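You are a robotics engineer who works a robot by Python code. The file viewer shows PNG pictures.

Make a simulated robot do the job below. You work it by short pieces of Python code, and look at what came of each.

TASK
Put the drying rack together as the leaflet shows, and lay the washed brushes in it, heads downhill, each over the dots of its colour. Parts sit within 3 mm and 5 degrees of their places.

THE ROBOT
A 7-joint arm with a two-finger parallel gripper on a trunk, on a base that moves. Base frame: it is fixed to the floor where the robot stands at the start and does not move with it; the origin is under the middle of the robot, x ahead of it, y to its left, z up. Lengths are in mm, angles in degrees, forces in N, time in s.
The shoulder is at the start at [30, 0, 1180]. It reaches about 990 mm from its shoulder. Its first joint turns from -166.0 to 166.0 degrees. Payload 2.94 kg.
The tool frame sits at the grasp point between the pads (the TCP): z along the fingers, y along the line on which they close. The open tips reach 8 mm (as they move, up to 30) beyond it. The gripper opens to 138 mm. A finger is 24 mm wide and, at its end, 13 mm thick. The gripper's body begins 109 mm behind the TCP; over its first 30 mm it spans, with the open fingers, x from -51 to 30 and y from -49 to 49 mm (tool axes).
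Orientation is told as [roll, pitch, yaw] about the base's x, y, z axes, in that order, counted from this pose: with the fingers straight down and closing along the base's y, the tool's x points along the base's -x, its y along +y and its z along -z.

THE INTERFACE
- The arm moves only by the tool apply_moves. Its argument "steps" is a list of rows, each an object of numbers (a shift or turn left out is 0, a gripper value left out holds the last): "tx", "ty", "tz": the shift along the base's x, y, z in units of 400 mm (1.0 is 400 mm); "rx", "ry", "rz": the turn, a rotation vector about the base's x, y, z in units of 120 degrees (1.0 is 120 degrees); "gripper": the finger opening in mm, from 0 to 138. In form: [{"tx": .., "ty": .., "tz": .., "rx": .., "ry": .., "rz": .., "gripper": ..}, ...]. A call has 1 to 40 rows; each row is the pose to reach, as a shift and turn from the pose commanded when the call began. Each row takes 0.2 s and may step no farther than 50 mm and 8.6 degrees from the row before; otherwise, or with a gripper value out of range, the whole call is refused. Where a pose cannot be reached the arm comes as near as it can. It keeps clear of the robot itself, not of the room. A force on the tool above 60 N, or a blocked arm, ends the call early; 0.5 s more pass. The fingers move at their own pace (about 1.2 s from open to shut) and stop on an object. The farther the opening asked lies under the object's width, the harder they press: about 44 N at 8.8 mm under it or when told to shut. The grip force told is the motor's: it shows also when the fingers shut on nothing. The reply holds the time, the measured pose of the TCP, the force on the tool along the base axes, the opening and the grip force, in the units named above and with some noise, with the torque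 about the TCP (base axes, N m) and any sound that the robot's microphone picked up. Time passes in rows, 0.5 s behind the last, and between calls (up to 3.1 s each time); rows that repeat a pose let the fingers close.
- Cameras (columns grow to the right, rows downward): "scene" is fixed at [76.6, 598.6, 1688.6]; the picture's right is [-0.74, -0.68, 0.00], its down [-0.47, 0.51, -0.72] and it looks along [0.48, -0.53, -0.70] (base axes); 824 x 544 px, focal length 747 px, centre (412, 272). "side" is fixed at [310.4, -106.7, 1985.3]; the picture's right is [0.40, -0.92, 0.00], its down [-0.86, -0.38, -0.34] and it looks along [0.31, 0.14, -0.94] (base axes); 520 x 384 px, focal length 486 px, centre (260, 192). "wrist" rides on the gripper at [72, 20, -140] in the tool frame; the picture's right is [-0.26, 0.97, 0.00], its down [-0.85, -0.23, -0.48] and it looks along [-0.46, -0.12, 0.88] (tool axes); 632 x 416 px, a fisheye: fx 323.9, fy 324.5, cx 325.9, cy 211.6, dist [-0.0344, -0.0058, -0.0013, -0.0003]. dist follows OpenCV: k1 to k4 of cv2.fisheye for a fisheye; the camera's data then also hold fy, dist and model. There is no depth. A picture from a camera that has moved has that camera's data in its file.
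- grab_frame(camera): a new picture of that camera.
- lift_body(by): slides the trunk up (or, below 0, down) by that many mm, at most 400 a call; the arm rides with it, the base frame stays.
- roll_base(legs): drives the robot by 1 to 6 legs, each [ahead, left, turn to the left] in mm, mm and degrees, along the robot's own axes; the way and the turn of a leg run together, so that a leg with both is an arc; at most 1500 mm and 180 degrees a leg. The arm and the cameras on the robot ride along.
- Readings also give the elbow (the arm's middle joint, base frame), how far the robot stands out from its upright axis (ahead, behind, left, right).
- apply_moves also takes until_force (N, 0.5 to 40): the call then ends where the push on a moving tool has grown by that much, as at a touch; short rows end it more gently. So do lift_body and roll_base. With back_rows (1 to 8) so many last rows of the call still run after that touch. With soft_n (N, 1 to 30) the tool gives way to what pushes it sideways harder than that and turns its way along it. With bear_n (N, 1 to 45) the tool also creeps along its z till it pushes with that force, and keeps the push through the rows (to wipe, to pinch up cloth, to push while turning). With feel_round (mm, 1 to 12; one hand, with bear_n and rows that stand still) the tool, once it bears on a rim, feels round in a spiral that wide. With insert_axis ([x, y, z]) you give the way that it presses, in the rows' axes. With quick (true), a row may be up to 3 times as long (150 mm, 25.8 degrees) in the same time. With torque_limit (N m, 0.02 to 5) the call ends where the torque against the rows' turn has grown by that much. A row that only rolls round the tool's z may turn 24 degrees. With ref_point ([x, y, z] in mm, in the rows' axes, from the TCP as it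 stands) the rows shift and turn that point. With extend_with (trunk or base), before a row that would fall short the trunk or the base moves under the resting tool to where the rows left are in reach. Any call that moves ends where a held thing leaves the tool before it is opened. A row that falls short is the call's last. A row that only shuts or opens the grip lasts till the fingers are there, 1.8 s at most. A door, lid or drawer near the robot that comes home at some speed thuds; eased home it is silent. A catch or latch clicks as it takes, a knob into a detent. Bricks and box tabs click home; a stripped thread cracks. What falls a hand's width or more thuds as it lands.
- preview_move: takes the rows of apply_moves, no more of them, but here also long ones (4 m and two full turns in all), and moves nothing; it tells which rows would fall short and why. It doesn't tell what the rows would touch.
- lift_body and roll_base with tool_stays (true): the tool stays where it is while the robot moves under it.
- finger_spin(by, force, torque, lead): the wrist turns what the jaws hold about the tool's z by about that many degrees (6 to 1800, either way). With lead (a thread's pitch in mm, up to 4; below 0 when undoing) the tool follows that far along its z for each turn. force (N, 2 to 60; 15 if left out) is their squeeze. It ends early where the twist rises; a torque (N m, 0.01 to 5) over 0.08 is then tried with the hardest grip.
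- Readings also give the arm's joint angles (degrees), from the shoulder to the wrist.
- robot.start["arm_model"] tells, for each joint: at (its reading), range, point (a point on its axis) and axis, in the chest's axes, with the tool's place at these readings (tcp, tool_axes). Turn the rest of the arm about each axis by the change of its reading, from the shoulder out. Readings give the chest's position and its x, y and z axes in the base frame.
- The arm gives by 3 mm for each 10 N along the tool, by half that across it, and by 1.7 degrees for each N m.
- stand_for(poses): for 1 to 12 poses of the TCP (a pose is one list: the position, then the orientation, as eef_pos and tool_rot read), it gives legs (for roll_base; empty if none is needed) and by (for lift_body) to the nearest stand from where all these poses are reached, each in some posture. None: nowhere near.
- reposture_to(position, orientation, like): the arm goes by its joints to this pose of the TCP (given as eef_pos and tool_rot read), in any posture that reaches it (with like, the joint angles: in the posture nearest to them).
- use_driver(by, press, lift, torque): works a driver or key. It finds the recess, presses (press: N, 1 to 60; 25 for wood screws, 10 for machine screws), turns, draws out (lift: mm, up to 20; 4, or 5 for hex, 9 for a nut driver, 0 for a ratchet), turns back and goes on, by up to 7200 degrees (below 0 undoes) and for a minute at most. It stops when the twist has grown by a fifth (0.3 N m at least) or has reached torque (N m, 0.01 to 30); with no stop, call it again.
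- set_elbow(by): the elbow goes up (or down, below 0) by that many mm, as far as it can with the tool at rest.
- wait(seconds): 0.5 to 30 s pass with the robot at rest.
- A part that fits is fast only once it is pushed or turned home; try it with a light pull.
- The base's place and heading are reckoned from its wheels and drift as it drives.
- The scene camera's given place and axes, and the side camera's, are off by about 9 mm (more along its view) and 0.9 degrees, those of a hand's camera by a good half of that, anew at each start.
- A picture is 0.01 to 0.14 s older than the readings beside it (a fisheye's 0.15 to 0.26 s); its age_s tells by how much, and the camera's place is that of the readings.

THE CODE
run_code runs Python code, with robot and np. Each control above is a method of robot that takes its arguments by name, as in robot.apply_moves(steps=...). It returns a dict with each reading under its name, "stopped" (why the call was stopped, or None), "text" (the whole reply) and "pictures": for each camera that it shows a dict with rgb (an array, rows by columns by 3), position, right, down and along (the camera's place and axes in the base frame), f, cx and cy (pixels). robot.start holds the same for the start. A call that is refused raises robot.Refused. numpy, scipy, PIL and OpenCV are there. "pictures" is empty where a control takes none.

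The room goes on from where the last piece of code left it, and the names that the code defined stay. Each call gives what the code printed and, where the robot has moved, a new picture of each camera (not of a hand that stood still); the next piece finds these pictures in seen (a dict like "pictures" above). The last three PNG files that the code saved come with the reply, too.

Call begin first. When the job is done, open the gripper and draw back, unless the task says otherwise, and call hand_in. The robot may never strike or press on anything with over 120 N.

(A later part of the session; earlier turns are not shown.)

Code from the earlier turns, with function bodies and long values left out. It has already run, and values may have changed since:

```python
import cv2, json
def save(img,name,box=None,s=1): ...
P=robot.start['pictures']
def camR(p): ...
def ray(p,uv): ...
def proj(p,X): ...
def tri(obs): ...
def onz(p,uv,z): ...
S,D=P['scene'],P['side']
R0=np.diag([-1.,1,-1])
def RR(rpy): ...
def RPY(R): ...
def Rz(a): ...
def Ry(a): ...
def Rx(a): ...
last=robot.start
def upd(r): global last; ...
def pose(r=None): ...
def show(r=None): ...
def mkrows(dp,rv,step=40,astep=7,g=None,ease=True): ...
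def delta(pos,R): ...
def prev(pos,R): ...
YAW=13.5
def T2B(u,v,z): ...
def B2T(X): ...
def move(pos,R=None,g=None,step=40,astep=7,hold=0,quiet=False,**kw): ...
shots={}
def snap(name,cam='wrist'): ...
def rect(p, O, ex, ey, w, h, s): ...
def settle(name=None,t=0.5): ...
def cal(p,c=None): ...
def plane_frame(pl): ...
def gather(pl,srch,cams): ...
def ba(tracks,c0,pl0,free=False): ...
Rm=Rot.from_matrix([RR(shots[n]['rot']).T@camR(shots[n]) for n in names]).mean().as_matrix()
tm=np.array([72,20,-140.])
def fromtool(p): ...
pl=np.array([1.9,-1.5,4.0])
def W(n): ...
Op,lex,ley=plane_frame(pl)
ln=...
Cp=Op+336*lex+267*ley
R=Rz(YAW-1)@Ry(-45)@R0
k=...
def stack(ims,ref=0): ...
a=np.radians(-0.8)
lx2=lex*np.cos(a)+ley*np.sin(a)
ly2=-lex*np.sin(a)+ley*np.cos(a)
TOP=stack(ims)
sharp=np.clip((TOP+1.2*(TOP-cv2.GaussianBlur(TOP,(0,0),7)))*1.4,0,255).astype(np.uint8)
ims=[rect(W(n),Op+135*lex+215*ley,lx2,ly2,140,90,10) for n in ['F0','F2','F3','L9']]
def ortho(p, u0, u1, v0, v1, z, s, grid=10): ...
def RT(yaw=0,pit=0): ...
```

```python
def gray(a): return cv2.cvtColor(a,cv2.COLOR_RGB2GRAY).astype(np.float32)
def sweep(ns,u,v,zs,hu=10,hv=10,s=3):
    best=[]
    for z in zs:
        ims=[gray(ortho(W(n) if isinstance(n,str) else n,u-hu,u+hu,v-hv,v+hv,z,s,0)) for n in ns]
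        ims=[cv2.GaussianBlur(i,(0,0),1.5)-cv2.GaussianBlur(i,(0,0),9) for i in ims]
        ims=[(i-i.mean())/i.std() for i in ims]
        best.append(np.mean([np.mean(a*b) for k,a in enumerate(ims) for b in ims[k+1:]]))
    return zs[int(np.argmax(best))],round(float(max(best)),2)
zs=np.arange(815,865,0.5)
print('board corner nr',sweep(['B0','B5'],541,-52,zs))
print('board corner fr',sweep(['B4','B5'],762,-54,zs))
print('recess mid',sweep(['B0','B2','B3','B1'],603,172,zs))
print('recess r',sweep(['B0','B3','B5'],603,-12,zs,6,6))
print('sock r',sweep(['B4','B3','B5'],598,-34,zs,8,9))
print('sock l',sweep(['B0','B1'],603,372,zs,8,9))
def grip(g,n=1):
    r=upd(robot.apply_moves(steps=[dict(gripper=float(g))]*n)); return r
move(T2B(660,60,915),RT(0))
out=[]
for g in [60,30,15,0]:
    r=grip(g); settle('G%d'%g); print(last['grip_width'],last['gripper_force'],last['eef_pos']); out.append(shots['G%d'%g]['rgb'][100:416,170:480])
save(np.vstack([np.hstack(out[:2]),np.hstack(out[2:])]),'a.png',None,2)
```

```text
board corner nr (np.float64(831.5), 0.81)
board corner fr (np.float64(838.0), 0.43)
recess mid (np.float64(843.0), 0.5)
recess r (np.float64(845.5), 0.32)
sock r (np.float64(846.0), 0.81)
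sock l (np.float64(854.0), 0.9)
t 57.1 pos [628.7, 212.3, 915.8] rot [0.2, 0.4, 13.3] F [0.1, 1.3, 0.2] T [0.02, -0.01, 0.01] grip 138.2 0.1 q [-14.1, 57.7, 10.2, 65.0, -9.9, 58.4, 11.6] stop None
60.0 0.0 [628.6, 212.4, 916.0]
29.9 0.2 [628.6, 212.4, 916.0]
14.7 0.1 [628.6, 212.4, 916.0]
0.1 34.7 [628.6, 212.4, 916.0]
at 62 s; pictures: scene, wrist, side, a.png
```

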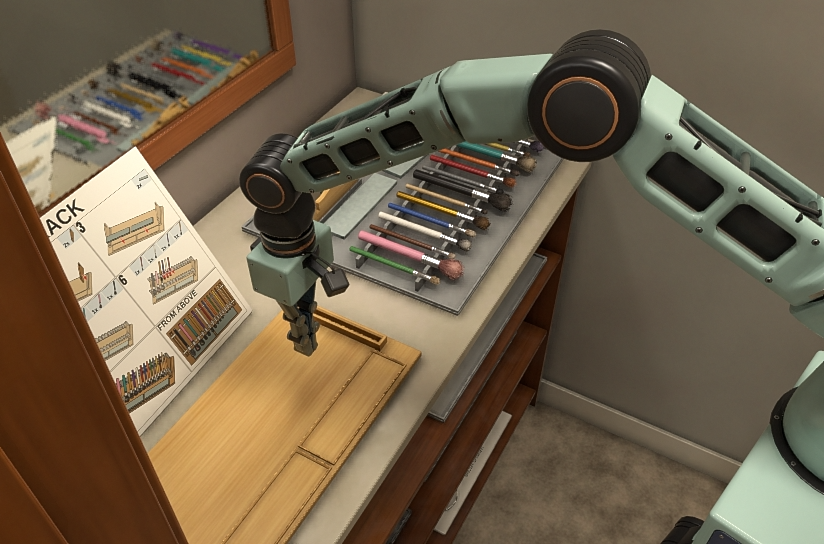

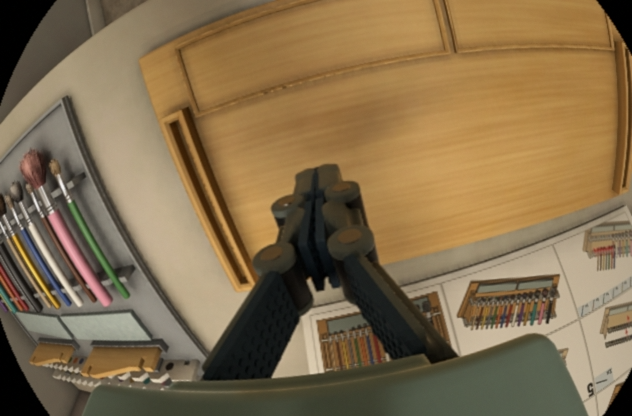

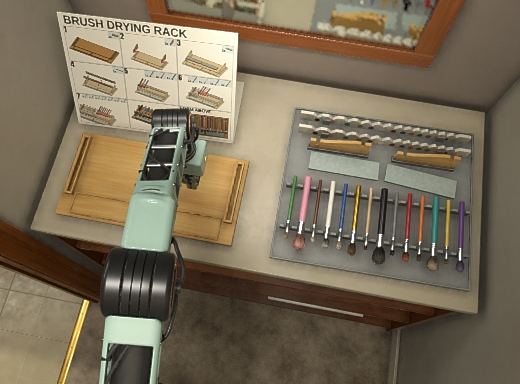

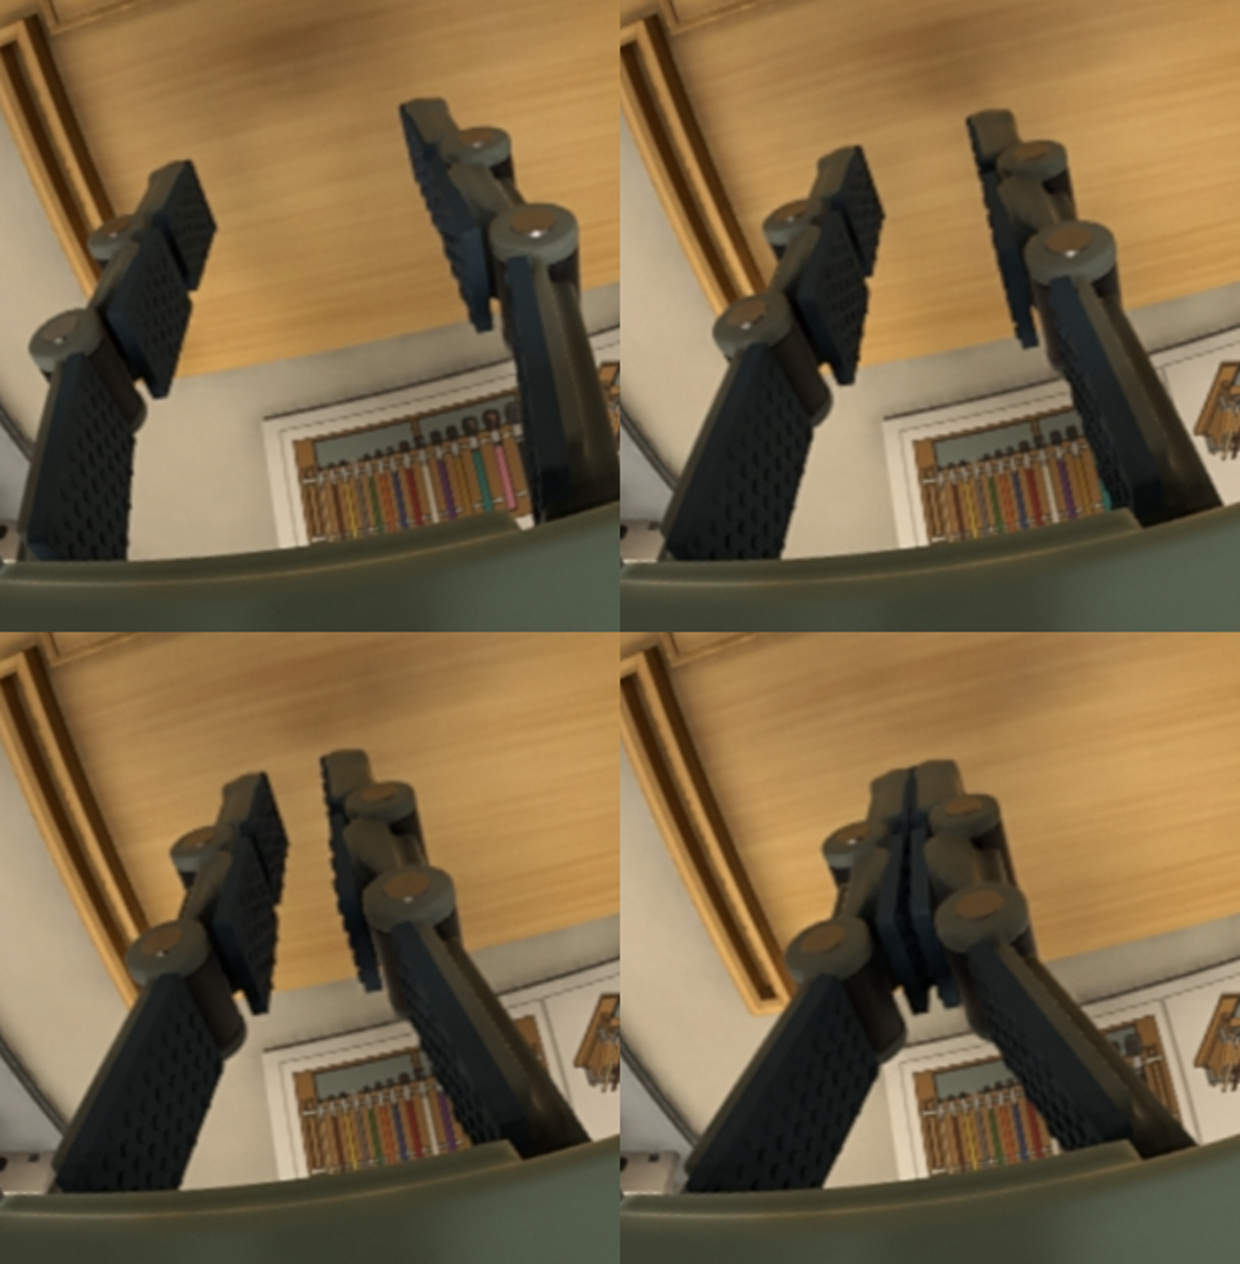

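```python
def toolcam(c=None):
    p=dict(shots['G0']); p['position']=tm.copy(); p['right'],p['down'],p['along']=Rm.T
    return cal(p,c)
def onplane(p,uv,n,d):
    o,dd=ray(p,uv); n=np.asarray(n,float); return o+dd*(d-o@n)/(dd@n)
TC=toolcam(); print(TC['position'])
for g,l,l2,r_ in [(138,(194,213),(213,247),(449,150)),(60,(265,180),(278,214),(370.5,153)),(30,(170+241/2,100+146/2),(170+264/2,100+216/2),(170+346/2,100+120/2)),(14.7,(170+266/2,100+141/2),(170+287/2,100+208/2),(170+319/2,100+127/2))]:
    print(g,onplane(TC,l,[0,1,0],-g/2),onplane(TC,l2,[0,1,0],-g/2),'| x=12:',onplane(TC,l,[1,0,0],12),onplane(TC,r_,[1,0,0],12))
grip(4)
move(T2B(660,60,885),RT(0))
def down(dz,F=3,step=3,dirv=(0,0,-1),**kw):
    n=int(np.ceil(dz/step)); d=np.array(dirv,float)
    rows=[dict(tx=float(d[0]*dz*(i+1)/n/400),ty=float(d[1]*dz*(i+1)/n/400),tz=float(d[2]*dz*(i+1)/n/400)) for i in range(n)]
    r=upd(robot.apply_moves(steps=rows,until_force=F,**kw)); show(r); return r
r=down(32,3,1.5); print(r['text']); settle('touch'); print(last['text'])
```

```text
[  71.48   21.88 -142.51]
138 [ 12.32 -69.     3.7 ] [-12.25 -69.     5.51] | x=12: [ 12.  -69.5   4.5] [12.   68.85  2.04]
60 [ 11.41 -30.    25.39] [-11.54 -30.    25.36] | x=12: [ 12.   -29.49  23.74] [12.   31.13 23.11]
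30 [ 10.69 -15.    27.41] [-11.8  -15.    25.95] | x=12: [ 12.   -14.21  23.76] [12.   15.72 22.74]
14.7 [10.96 -7.35 25.32] [-10.1   -7.35  23.99] | x=12: [12.   -6.85 22.43] [12.    8.16 22.61]
t 63.3 pos [625.7, 212.9, 886.6] rot [-0.1, -0.2, 13.6] F [1.6, -0.3, 0.4] T [0.01, -0.01, 0.03] grip 4.1 0.1 q [-14.5, 59.6, 9.7, 66.5, -10.3, 54.4, 11.9] stop None
t 67.3 pos [626.3, 214.3, 860.5] rot [-0.1, -0.2, 13.6] F [0.3, 0.2, 0.2] T [0.0, 0.02, 0.0] grip 4.1 0.1 q [-14.7, 62.3, 9.4, 65.6, -10.5, 52.5, 12.0] stop stopped in row 18: the force on the tool changed by as much as was asked; the commanded pose now lies on the row's line, as far along as the tool got
time: 67.3
eef_pos: [626.3, 214.3, 860.5]
tool_rot: [-0.1, -0.2, 13.6]
contact_force: [0.3, 0.2, 0.2]
ft_torque: [0.0, 0.02, 0.0]
grip_width: 4.1
gripper_force: 0.1
joint angles: [-14.7, 62.3, 9.4, 65.6, -10.5, 52.5, 12.0]
elbow: [353.3, 90.0, 1316.0]
joints allow a turn about the tool's z of: [190.0, -210.0]
trunk travel left (down, up): [-401.0, 53.0]
robot x, y, heading: [-1.2, 0.4, -0.1]
stands out: [679.0, 283.0, 283.0, 283.0]
chest position: [-1.1, -0.3, 1179.3]
chest axes: [[1.0, 0.0, 0.0], [0.0, 1.0, 0.0], [0.0, 0.0, 1.0]]
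stopped in row 18: the force on the tool changed by as much as was asked; the commanded pose now lies on the row's line, as far along as the tool got
time: 67.9
eef_pos: [626.3, 214.4, 860.5]
tool_rot: [-0.1, -0.2, 13.6]
contact_force: [0.3, 0.0, -0.1]
mean force: [0.0, -0.32, 0.58]
ft_torque: [0.0, -0.01, 0.0]
grip_width: 3.4
gripper_force: 0.1
joint angles: [-14.7, 62.3, 9.4, 65.6, -10.5, 52.5, 12.0]
elbow: [353.3, 90.0, 1316.0]
trunk travel left (down, up): [-401.0, 53.0]
robot x, y, heading: [-1.2, 0.4, -0.1]
stands out: [679.0, 283.0, 283.0, 283.0]
chest position: [-1.1, -0.3, 1179.3]
chest axes: [[1.0, 0.0, 0.0], [0.0, 1.0, 0.0], [0.0, 0.0, 1.0]]
at 68 s; pictures: scene, wrist, side
```

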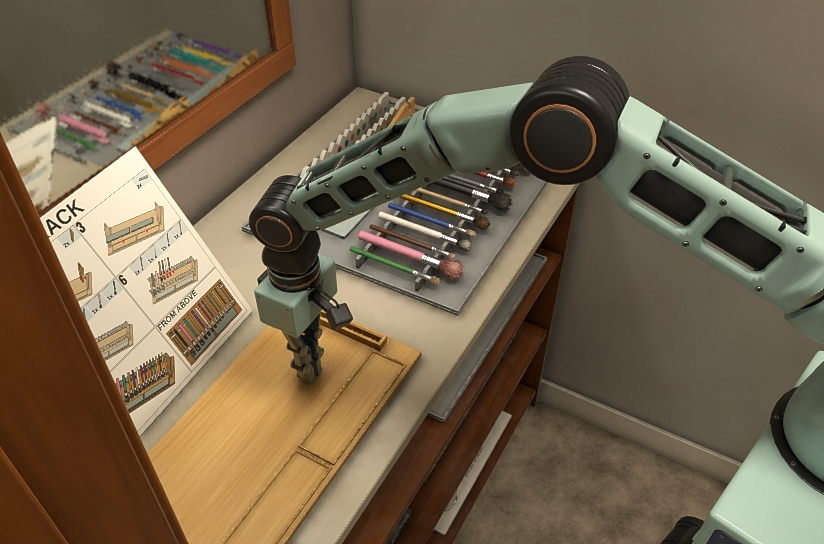

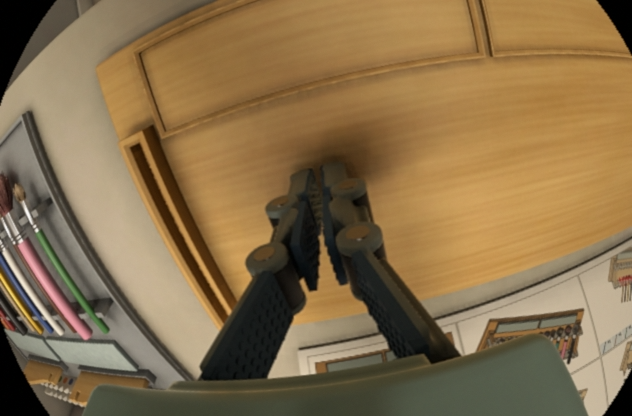

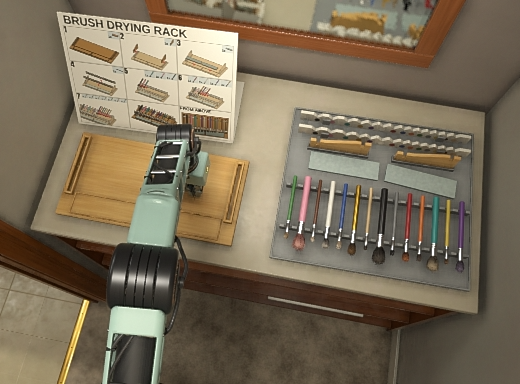

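```python
move(T2B(660,60,915),RT(0),g=40)
def multi(ns,u0,u1,v0,v1,z,s,grid=10):
    ims=[ortho(W(n),u0,u1,v0,v1,z,s,grid) for n in ns]
    for im,n in zip(ims,ns): cv2.putText(im,n,(30,45),0,0.6,(255,255,255),2); im[:,-2:]=0
    return np.hstack(ims)
save(multi(['B0','B1','B2','G0'],585,770,345,400,848,6),'a.png')
save(multi(['B0','B3','B4','B5','touch'],585,770,-60,-10,848,5.6),'b.png')
```

```text
t 69.0 pos [628.0, 211.4, 915.4] rot [0.0, -0.5, 13.5] F [0.0, 0.0, 0.0] T [0.04, 0.01, -0.01] grip 39.5 0.0 q [-14.2, 57.1, 9.8, 66.2, -9.8, 57.1, 11.4] stop None
at 69 s; pictures: scene, wrist, side, a.png, b.png
```

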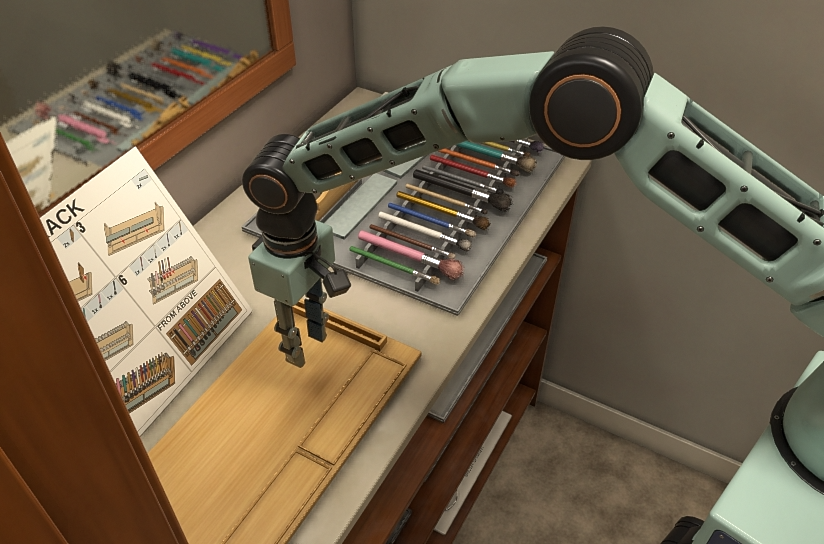

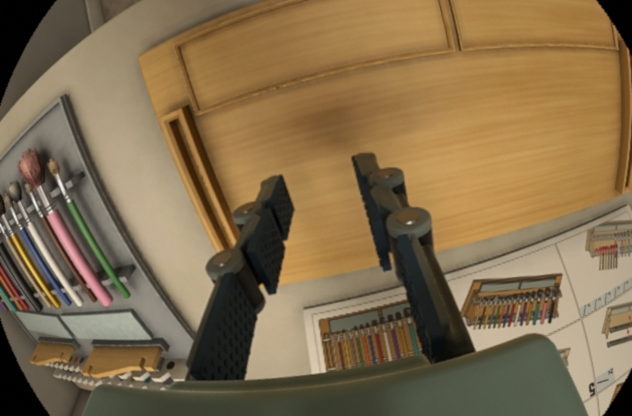

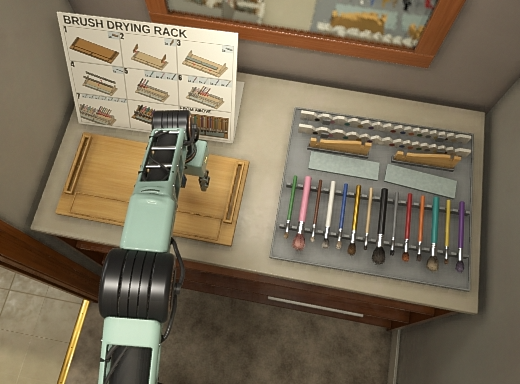

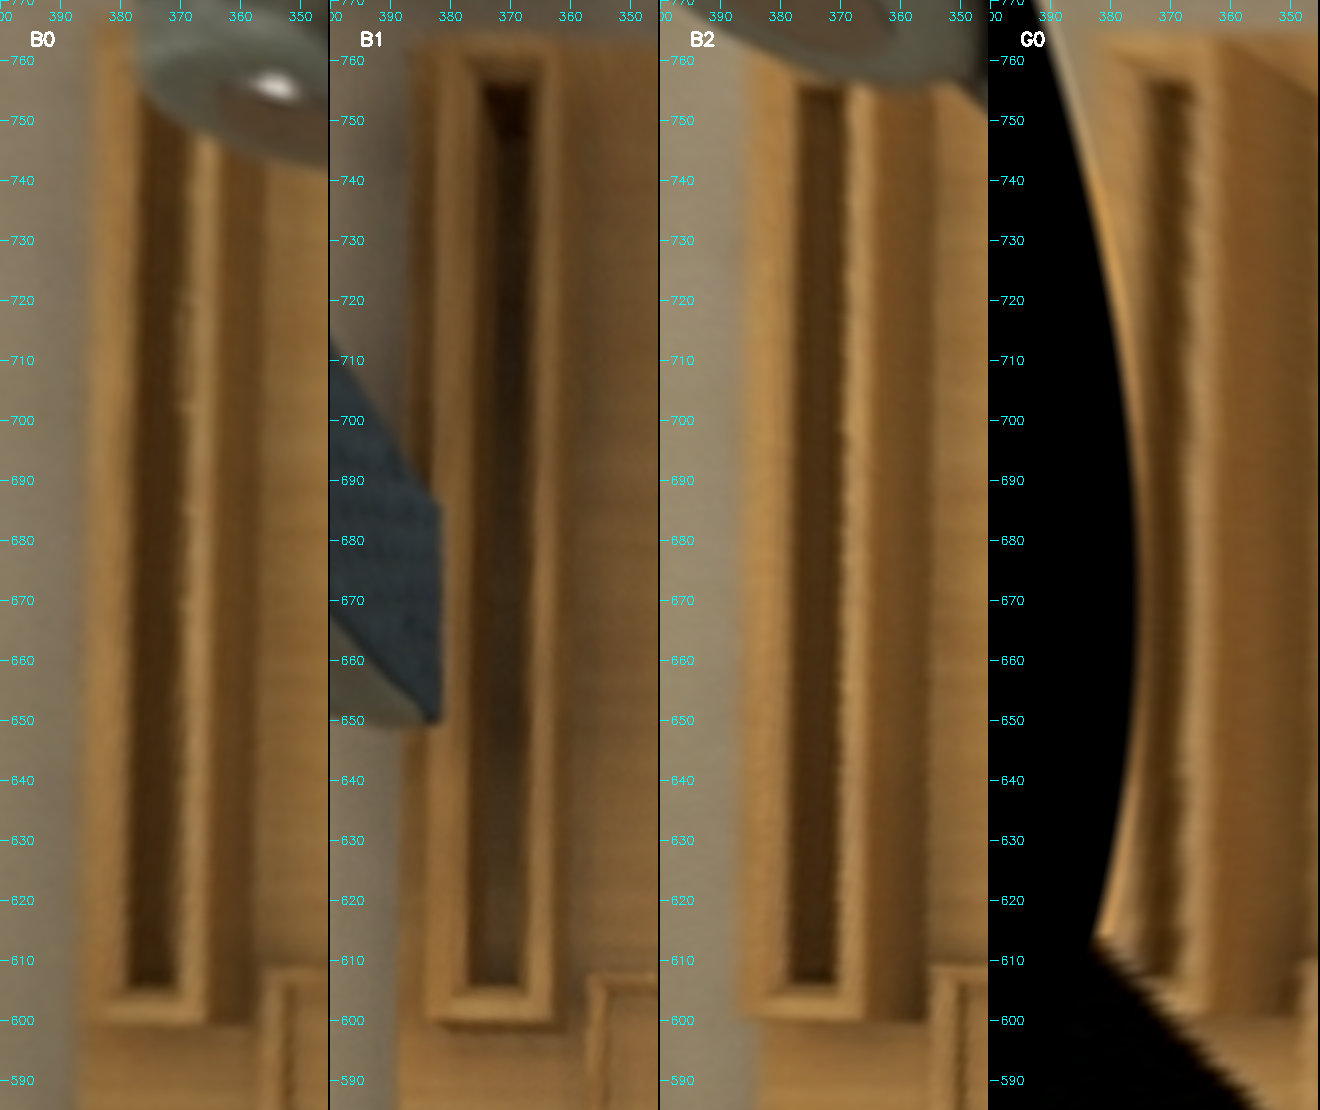

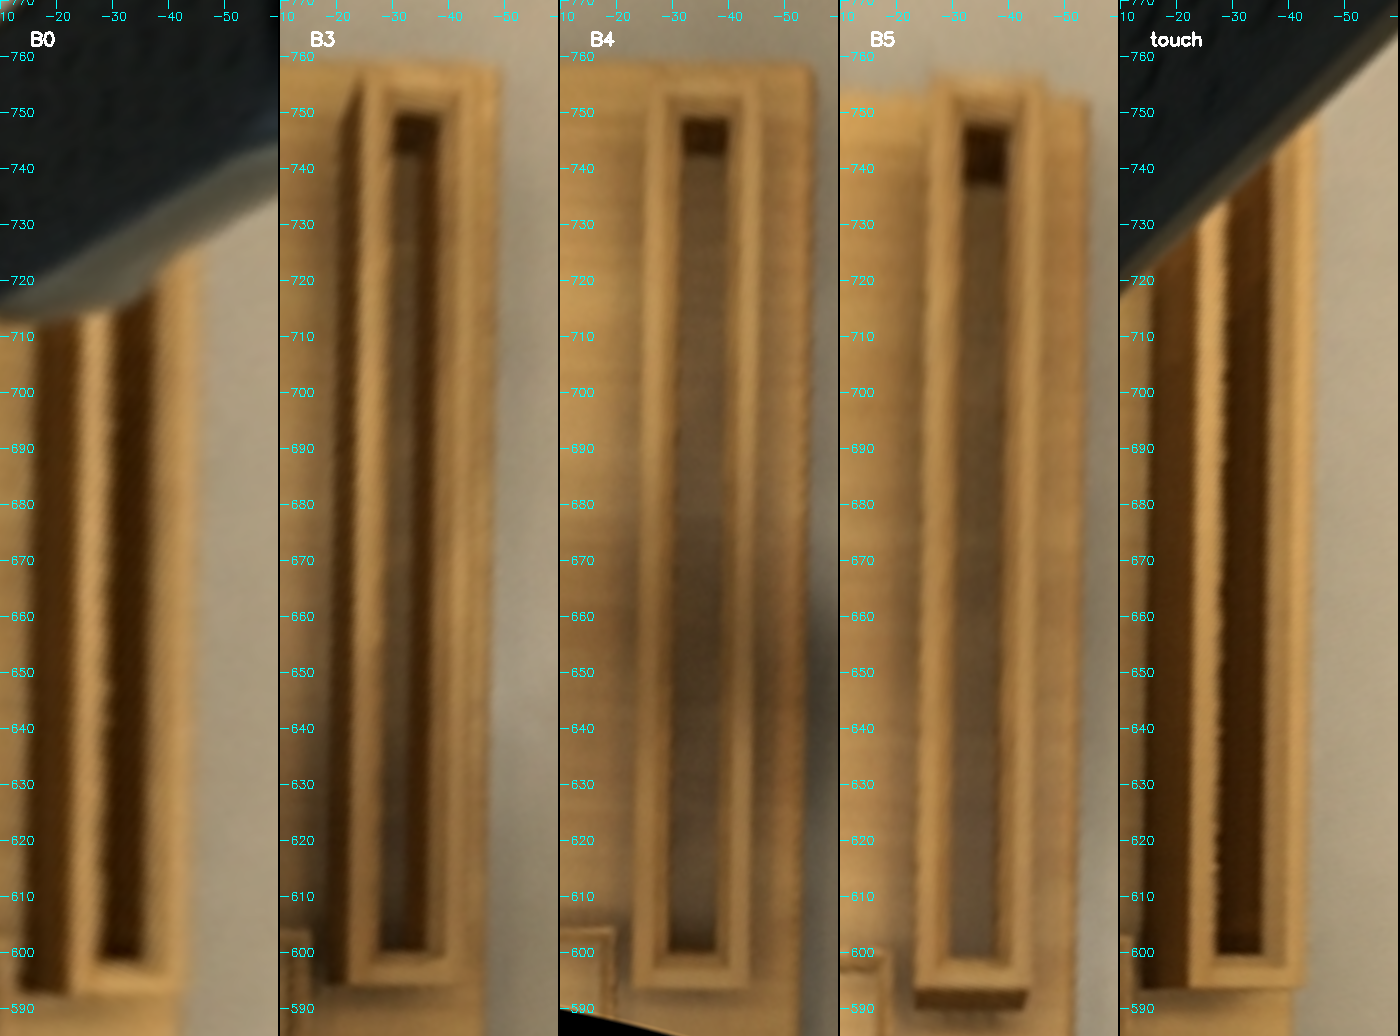

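```python
print(B2T(onz(S,(535,405),0)),B2T(onz(D,(392,328),0)))
print(B2T(tri([(S,(535,405)),(P['wrist'],(272,158))])[0]))
for n,a,b in [('shelf1 r',(561,254),(252,208)),('shelf2',(548,332),(268,174)),('shelf3',(533,397),(273,156))]:
    X,e=tri([(S,a),(P['wrist'],b)]); print(n,B2T(X),e)
move(T2B(660,-60,990),RT(0),g=138)
for n,(p,yw,pit) in {'T0':((730,-230,990),0,-10),'T1':((680,-380,990),0,-15)}.items():
    t=prev(T2B(*p),RT(yw,pit))['text']
    if t!='every row is in reach': print(n,t); continue
    move(T2B(*p),RT(yw,pit),step=35); settle(n)
save(ortho(W('T0'),470,980,-660,-120,830,2.5,20),'a.png')
```

```text
[ 508.46 -662.73    0.  ] [ 509.75 -664.37    0.  ]
[ 523.46 -700.06  -49.02]
shelf1 r [ 490.6  -612.15  600.8 ] [13.8, 13.8]
shelf2 [ 491.58 -613.89  353.29] [8.2, 8.2]
shelf3 [ 515.78 -672.72   15.21] [4.9, 4.9]
t 70.6 pos [655.6, 97.5, 990.6] rot [0.2, 0.4, 13.7] F [0.4, 0.0, 0.0] T [0.03, -0.01, -0.02] grip 137.5 0.0 q [-3.3, 51.7, 10.2, 63.3, -8.6, 66.1, -0.4] stop None
t 72.6 pos [762.0, -54.1, 989.1] rot [0.2, -9.8, 13.4] F [-0.9, -0.1, -0.4] T [-0.01, -0.01, 0.02] grip 137.5 0.0 q [8.8, 66.1, 10.9, 36.2, -7.2, 68.9, -16.5] stop None
t 74.9 pos [752.4, -211.8, 990.7] rot [0.0, -14.9, 13.2] F [-0.3, -1.1, -0.4] T [0.01, 0.0, -0.01] grip 137.5 0.0 q [23.2, 66.8, 13.1, 35.8, -4.5, 65.2, -31.0] stop None
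at 75 s; pictures: scene, wrist, side, a.png
```

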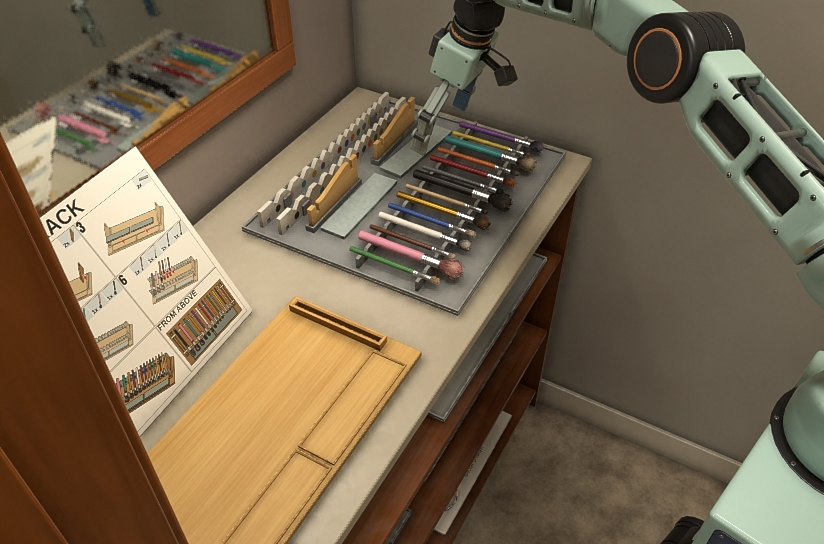

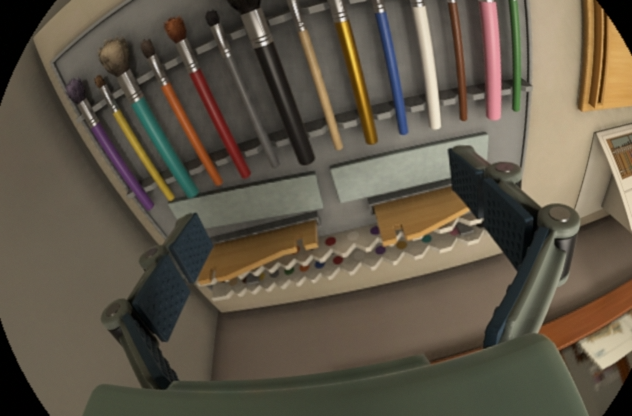

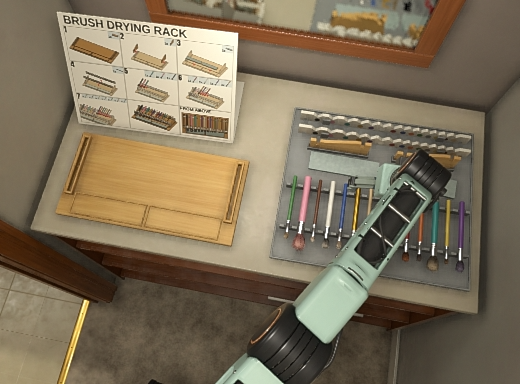

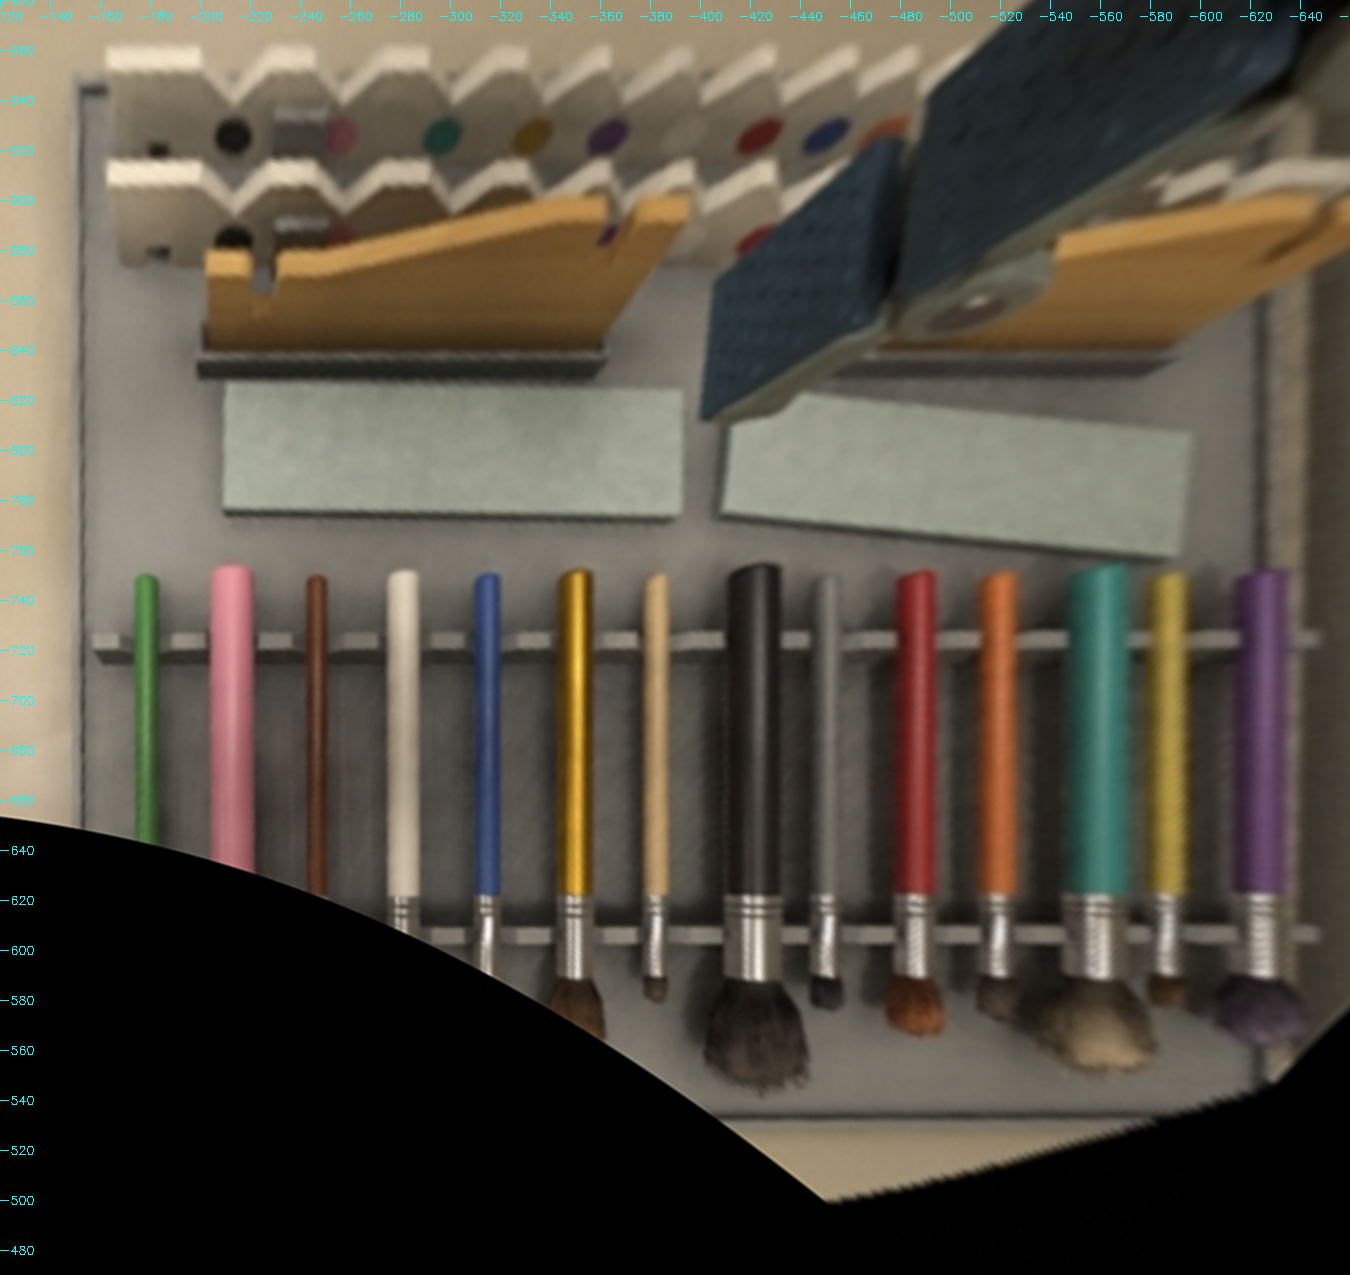

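```python
print('table edge',B2T(onz(W('B5'),(200,46),826)),B2T(onz(W('B5'),(100,93),826)))
move([540,-30,1030],RR([0,0,0]))
def basepose():
    return np.array(last['robot x, y, heading'],float)
def roll_to(u,v,hd=None,**kw):
    x,y,h=basepose(); t=T2B(u,v,0)
    d=Rz(-h)@np.array([t[0]-x,t[1]-y,0])
    r=upd(robot.roll_base(legs=[[float(d[0]),float(d[1]),0.]],**kw)); print(r['robot x, y, heading'],B2T(list(basepose()[:2])+[0]),r['stopped'],r['stands out']); return r
r=upd(robot.roll_base(legs=[[0,0,13.6]])); print(r['robot x, y, heading'],r['stopped'])
roll_to(130,-280)
settle('M0'); show()
save(ortho(W('M0'),470,980,-660,-120,830,2.5,20),'a.png')
```

```text
table edge [ 495.41 -104.01  826.  ] [ 489.14 -207.5   826.  ]
t 77.7 pos [539.0, -29.9, 1028.6] rot [-0.1, -0.4, 0.2] F [0.4, 0.6, 1.0] T [-0.01, 0.05, 0.02] grip 137.5 0.1 q [10.5, 29.3, 9.6, 96.9, -6.0, 53.9, 1.3] stop None
[0.2, -2.1, 13.2] None
[192.5, -237.4, 13.1] [ 131.76 -275.78    0.  ] None [590.0, 283.0, 283.0, 283.0]
t 82.8 pos [724.0, -145.4, 1028.5] rot [-0.1, -0.2, 13.2] F [-0.6, 0.2, -0.2] T [-0.03, 0.0, 0.01] grip 137.5 0.0 q [10.6, 29.4, 9.6, 96.6, -5.9, 54.2, 1.1] stop None
at 83 s; pictures: scene, wrist, side, a.png
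```

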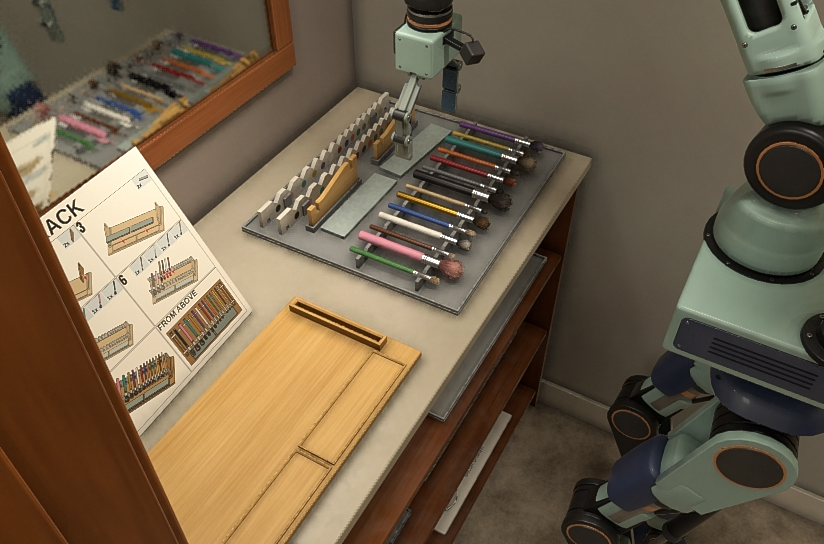

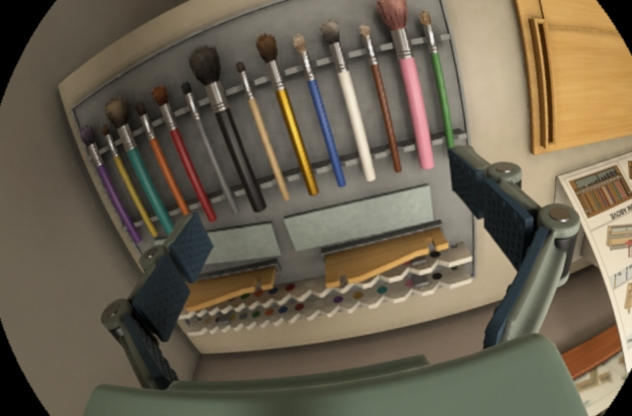

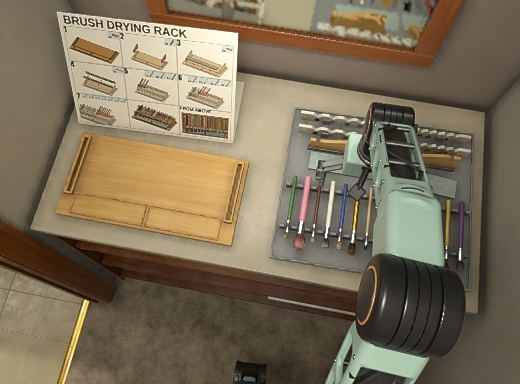

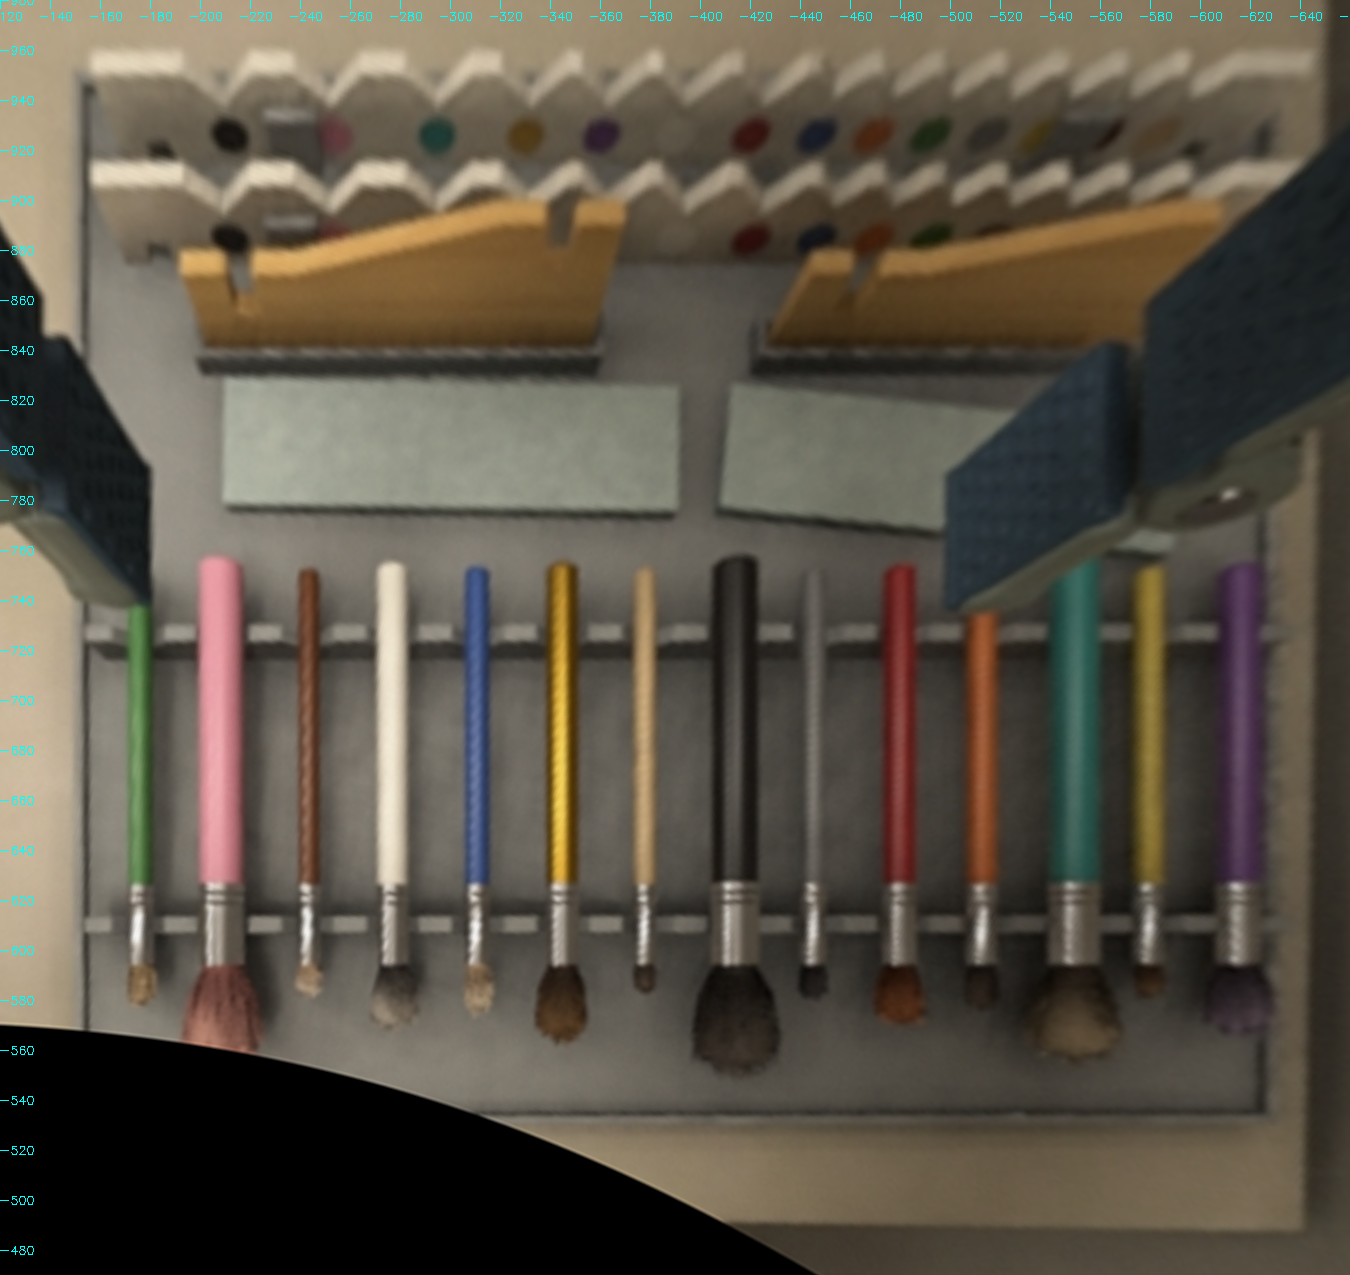

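```python
save(seen['scene']['rgb'],'a.png',(480,200,824,544),3)
save(seen['side']['rgb'],'b.png',(180,260,480,384),4)
X,e=tri([(seen['scene'],(585,492)),(seen['side'],(251,372))]); print(B2T(X),e)
def P6(u,v,z,yaw=0,pit=0): return [float(a) for a in list(T2B(u,v,z))+list(RPY(RT(yaw,pit)))]
for ps in [[P6(916,-385,875,90)],[P6(916,-385,875,-90)],[P6(840,-500,890,90),P6(840,-280,890,90)]]:
    print(robot.stand_for(poses=ps)['text'])
```

```text
[ 266.02 -153.01  527.94] [6.8, 6.8]
legs: None
by: None
legs: None
by: None
legs: [[75.0, -75.0, 0.0]]
by: 0.0
at 83 s; pictures: scene, wrist, side, a.png, b.png
```

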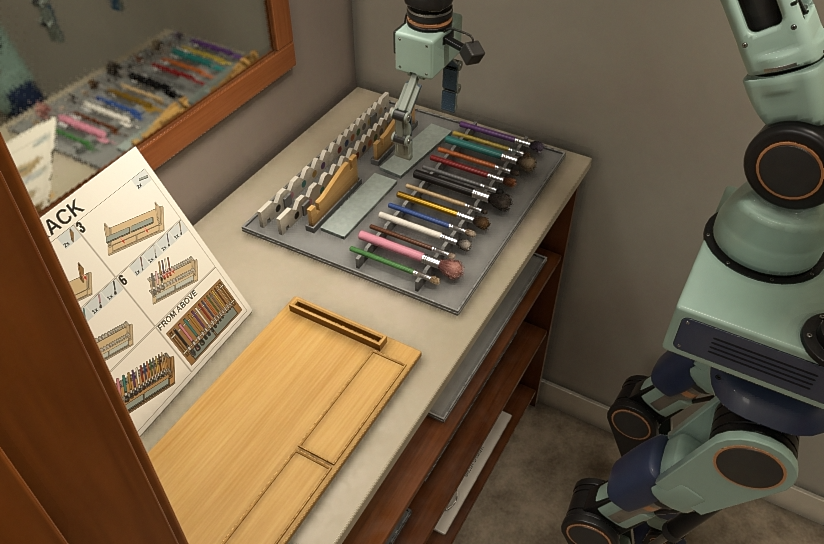

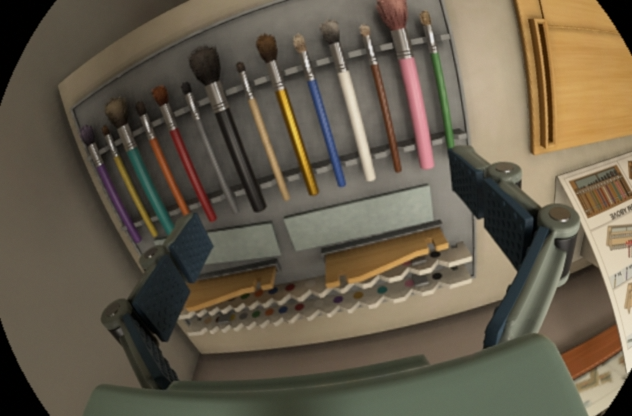

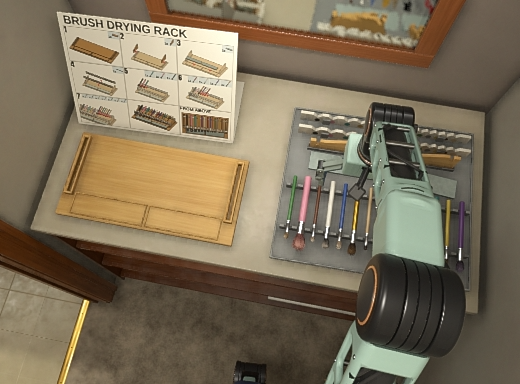

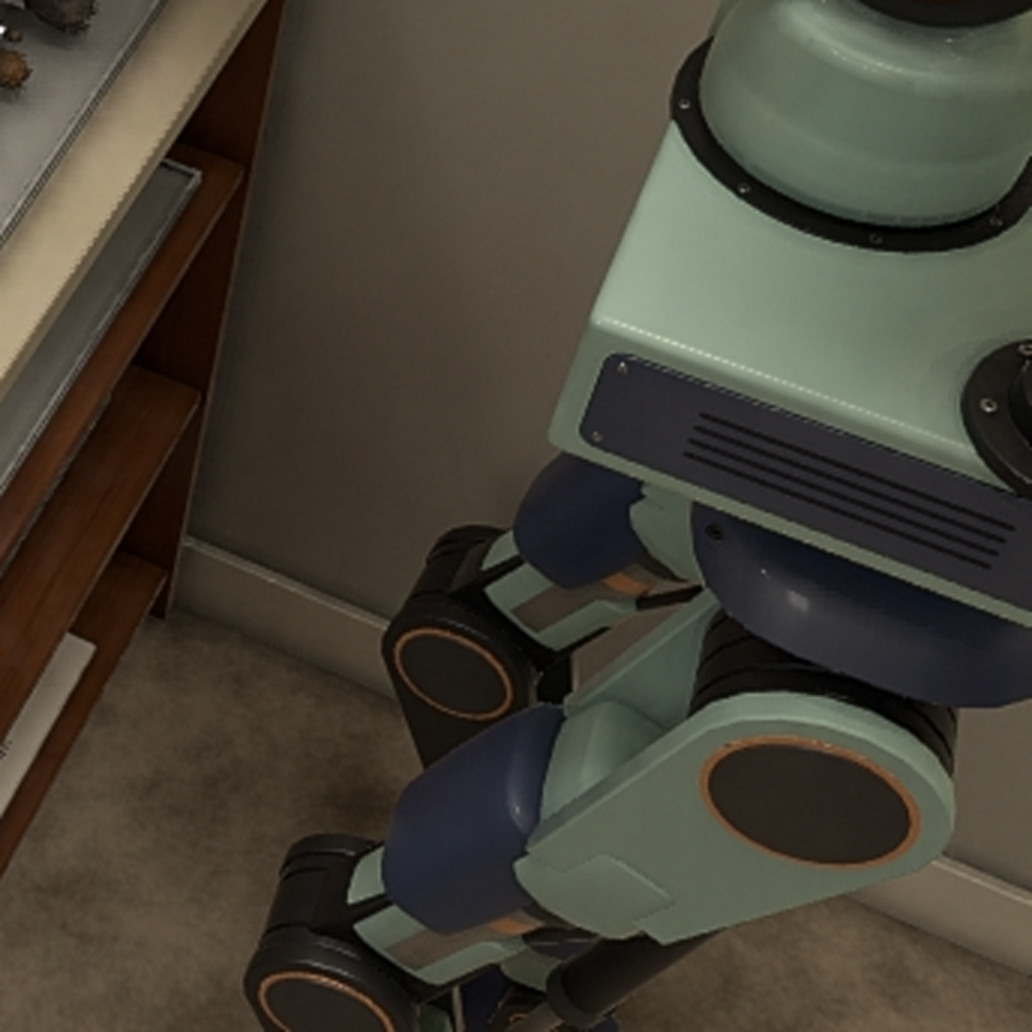

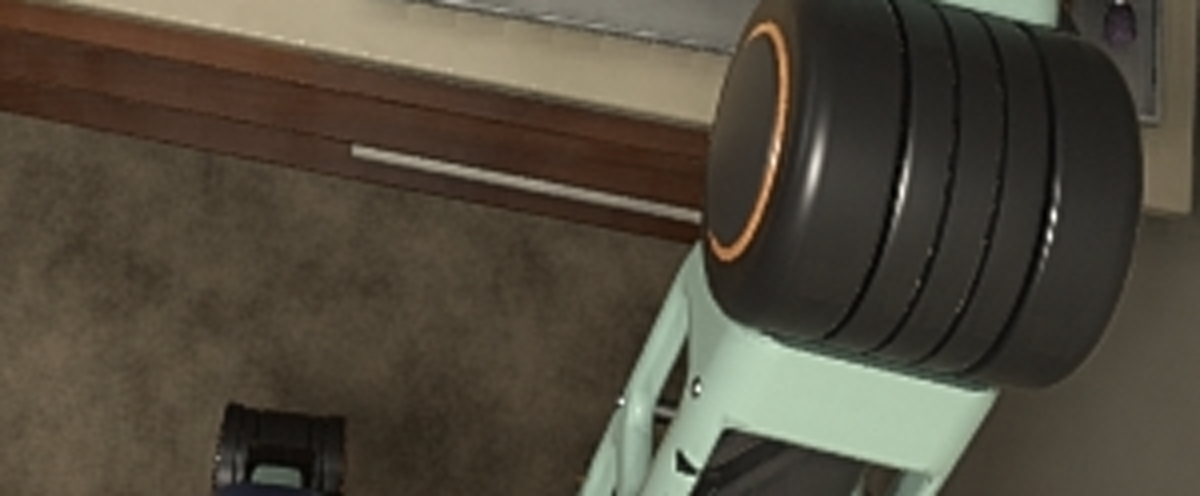

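```python
def prev(pos,R):
    dp,rv=delta(pos,R)
    return robot.preview_move(steps=mkrows(dp,rv))
for u in [830,845,855,865,878,916]:
    print(u,prev(T2B(u,-280,875),RT(-90))['text'][-420:],'\n')
for u in [860,870,880,890]:
    print(u,robot.stand_for(poses=[P6(u,-385,875,-90)])['text'].replace('\n',' '))
```

```text
830 every row is in reach 

845 every row is in reach 

855 every row is in reach 

865 every row is in reach 

878 would fall short: row 15 (row 15: the arm is stretched; short by 5.0 mm and 1.0 degrees; no clear posture reaches the last pose from here; it does with the base 100.0 mm ahead and 0.0 to the left; it does with the tool turned by [3.0, -15.0, 0.0] degrees about the base axes; with extend_with the robot looks for a place from which the rows are in reach) 

916 would fall short: row 13, 14, 15 (row 13: the arm is stretched; short by 20.0 mm and 6.0 degrees; no clear posture reaches the last pose from here; it does with the base 100.0 mm ahead and 0.0 to the left; it does with the tool turned by [7.0, -29.0, 0.0] degrees about the base axes; with extend_with the robot looks for a place from which the rows are in reach) 

860 legs: [[75.0, -75.0, 0.0]] by: 0.0
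870 legs: [[75.0, -75.0, 0.0]] by: 0.0
880 legs: [[75.0, -75.0, 0.0]] by: 0.0
890 legs: [[75.0, -75.0, 0.0]] by: 0.0
at 83 s; pictures: scene, wrist, side
```

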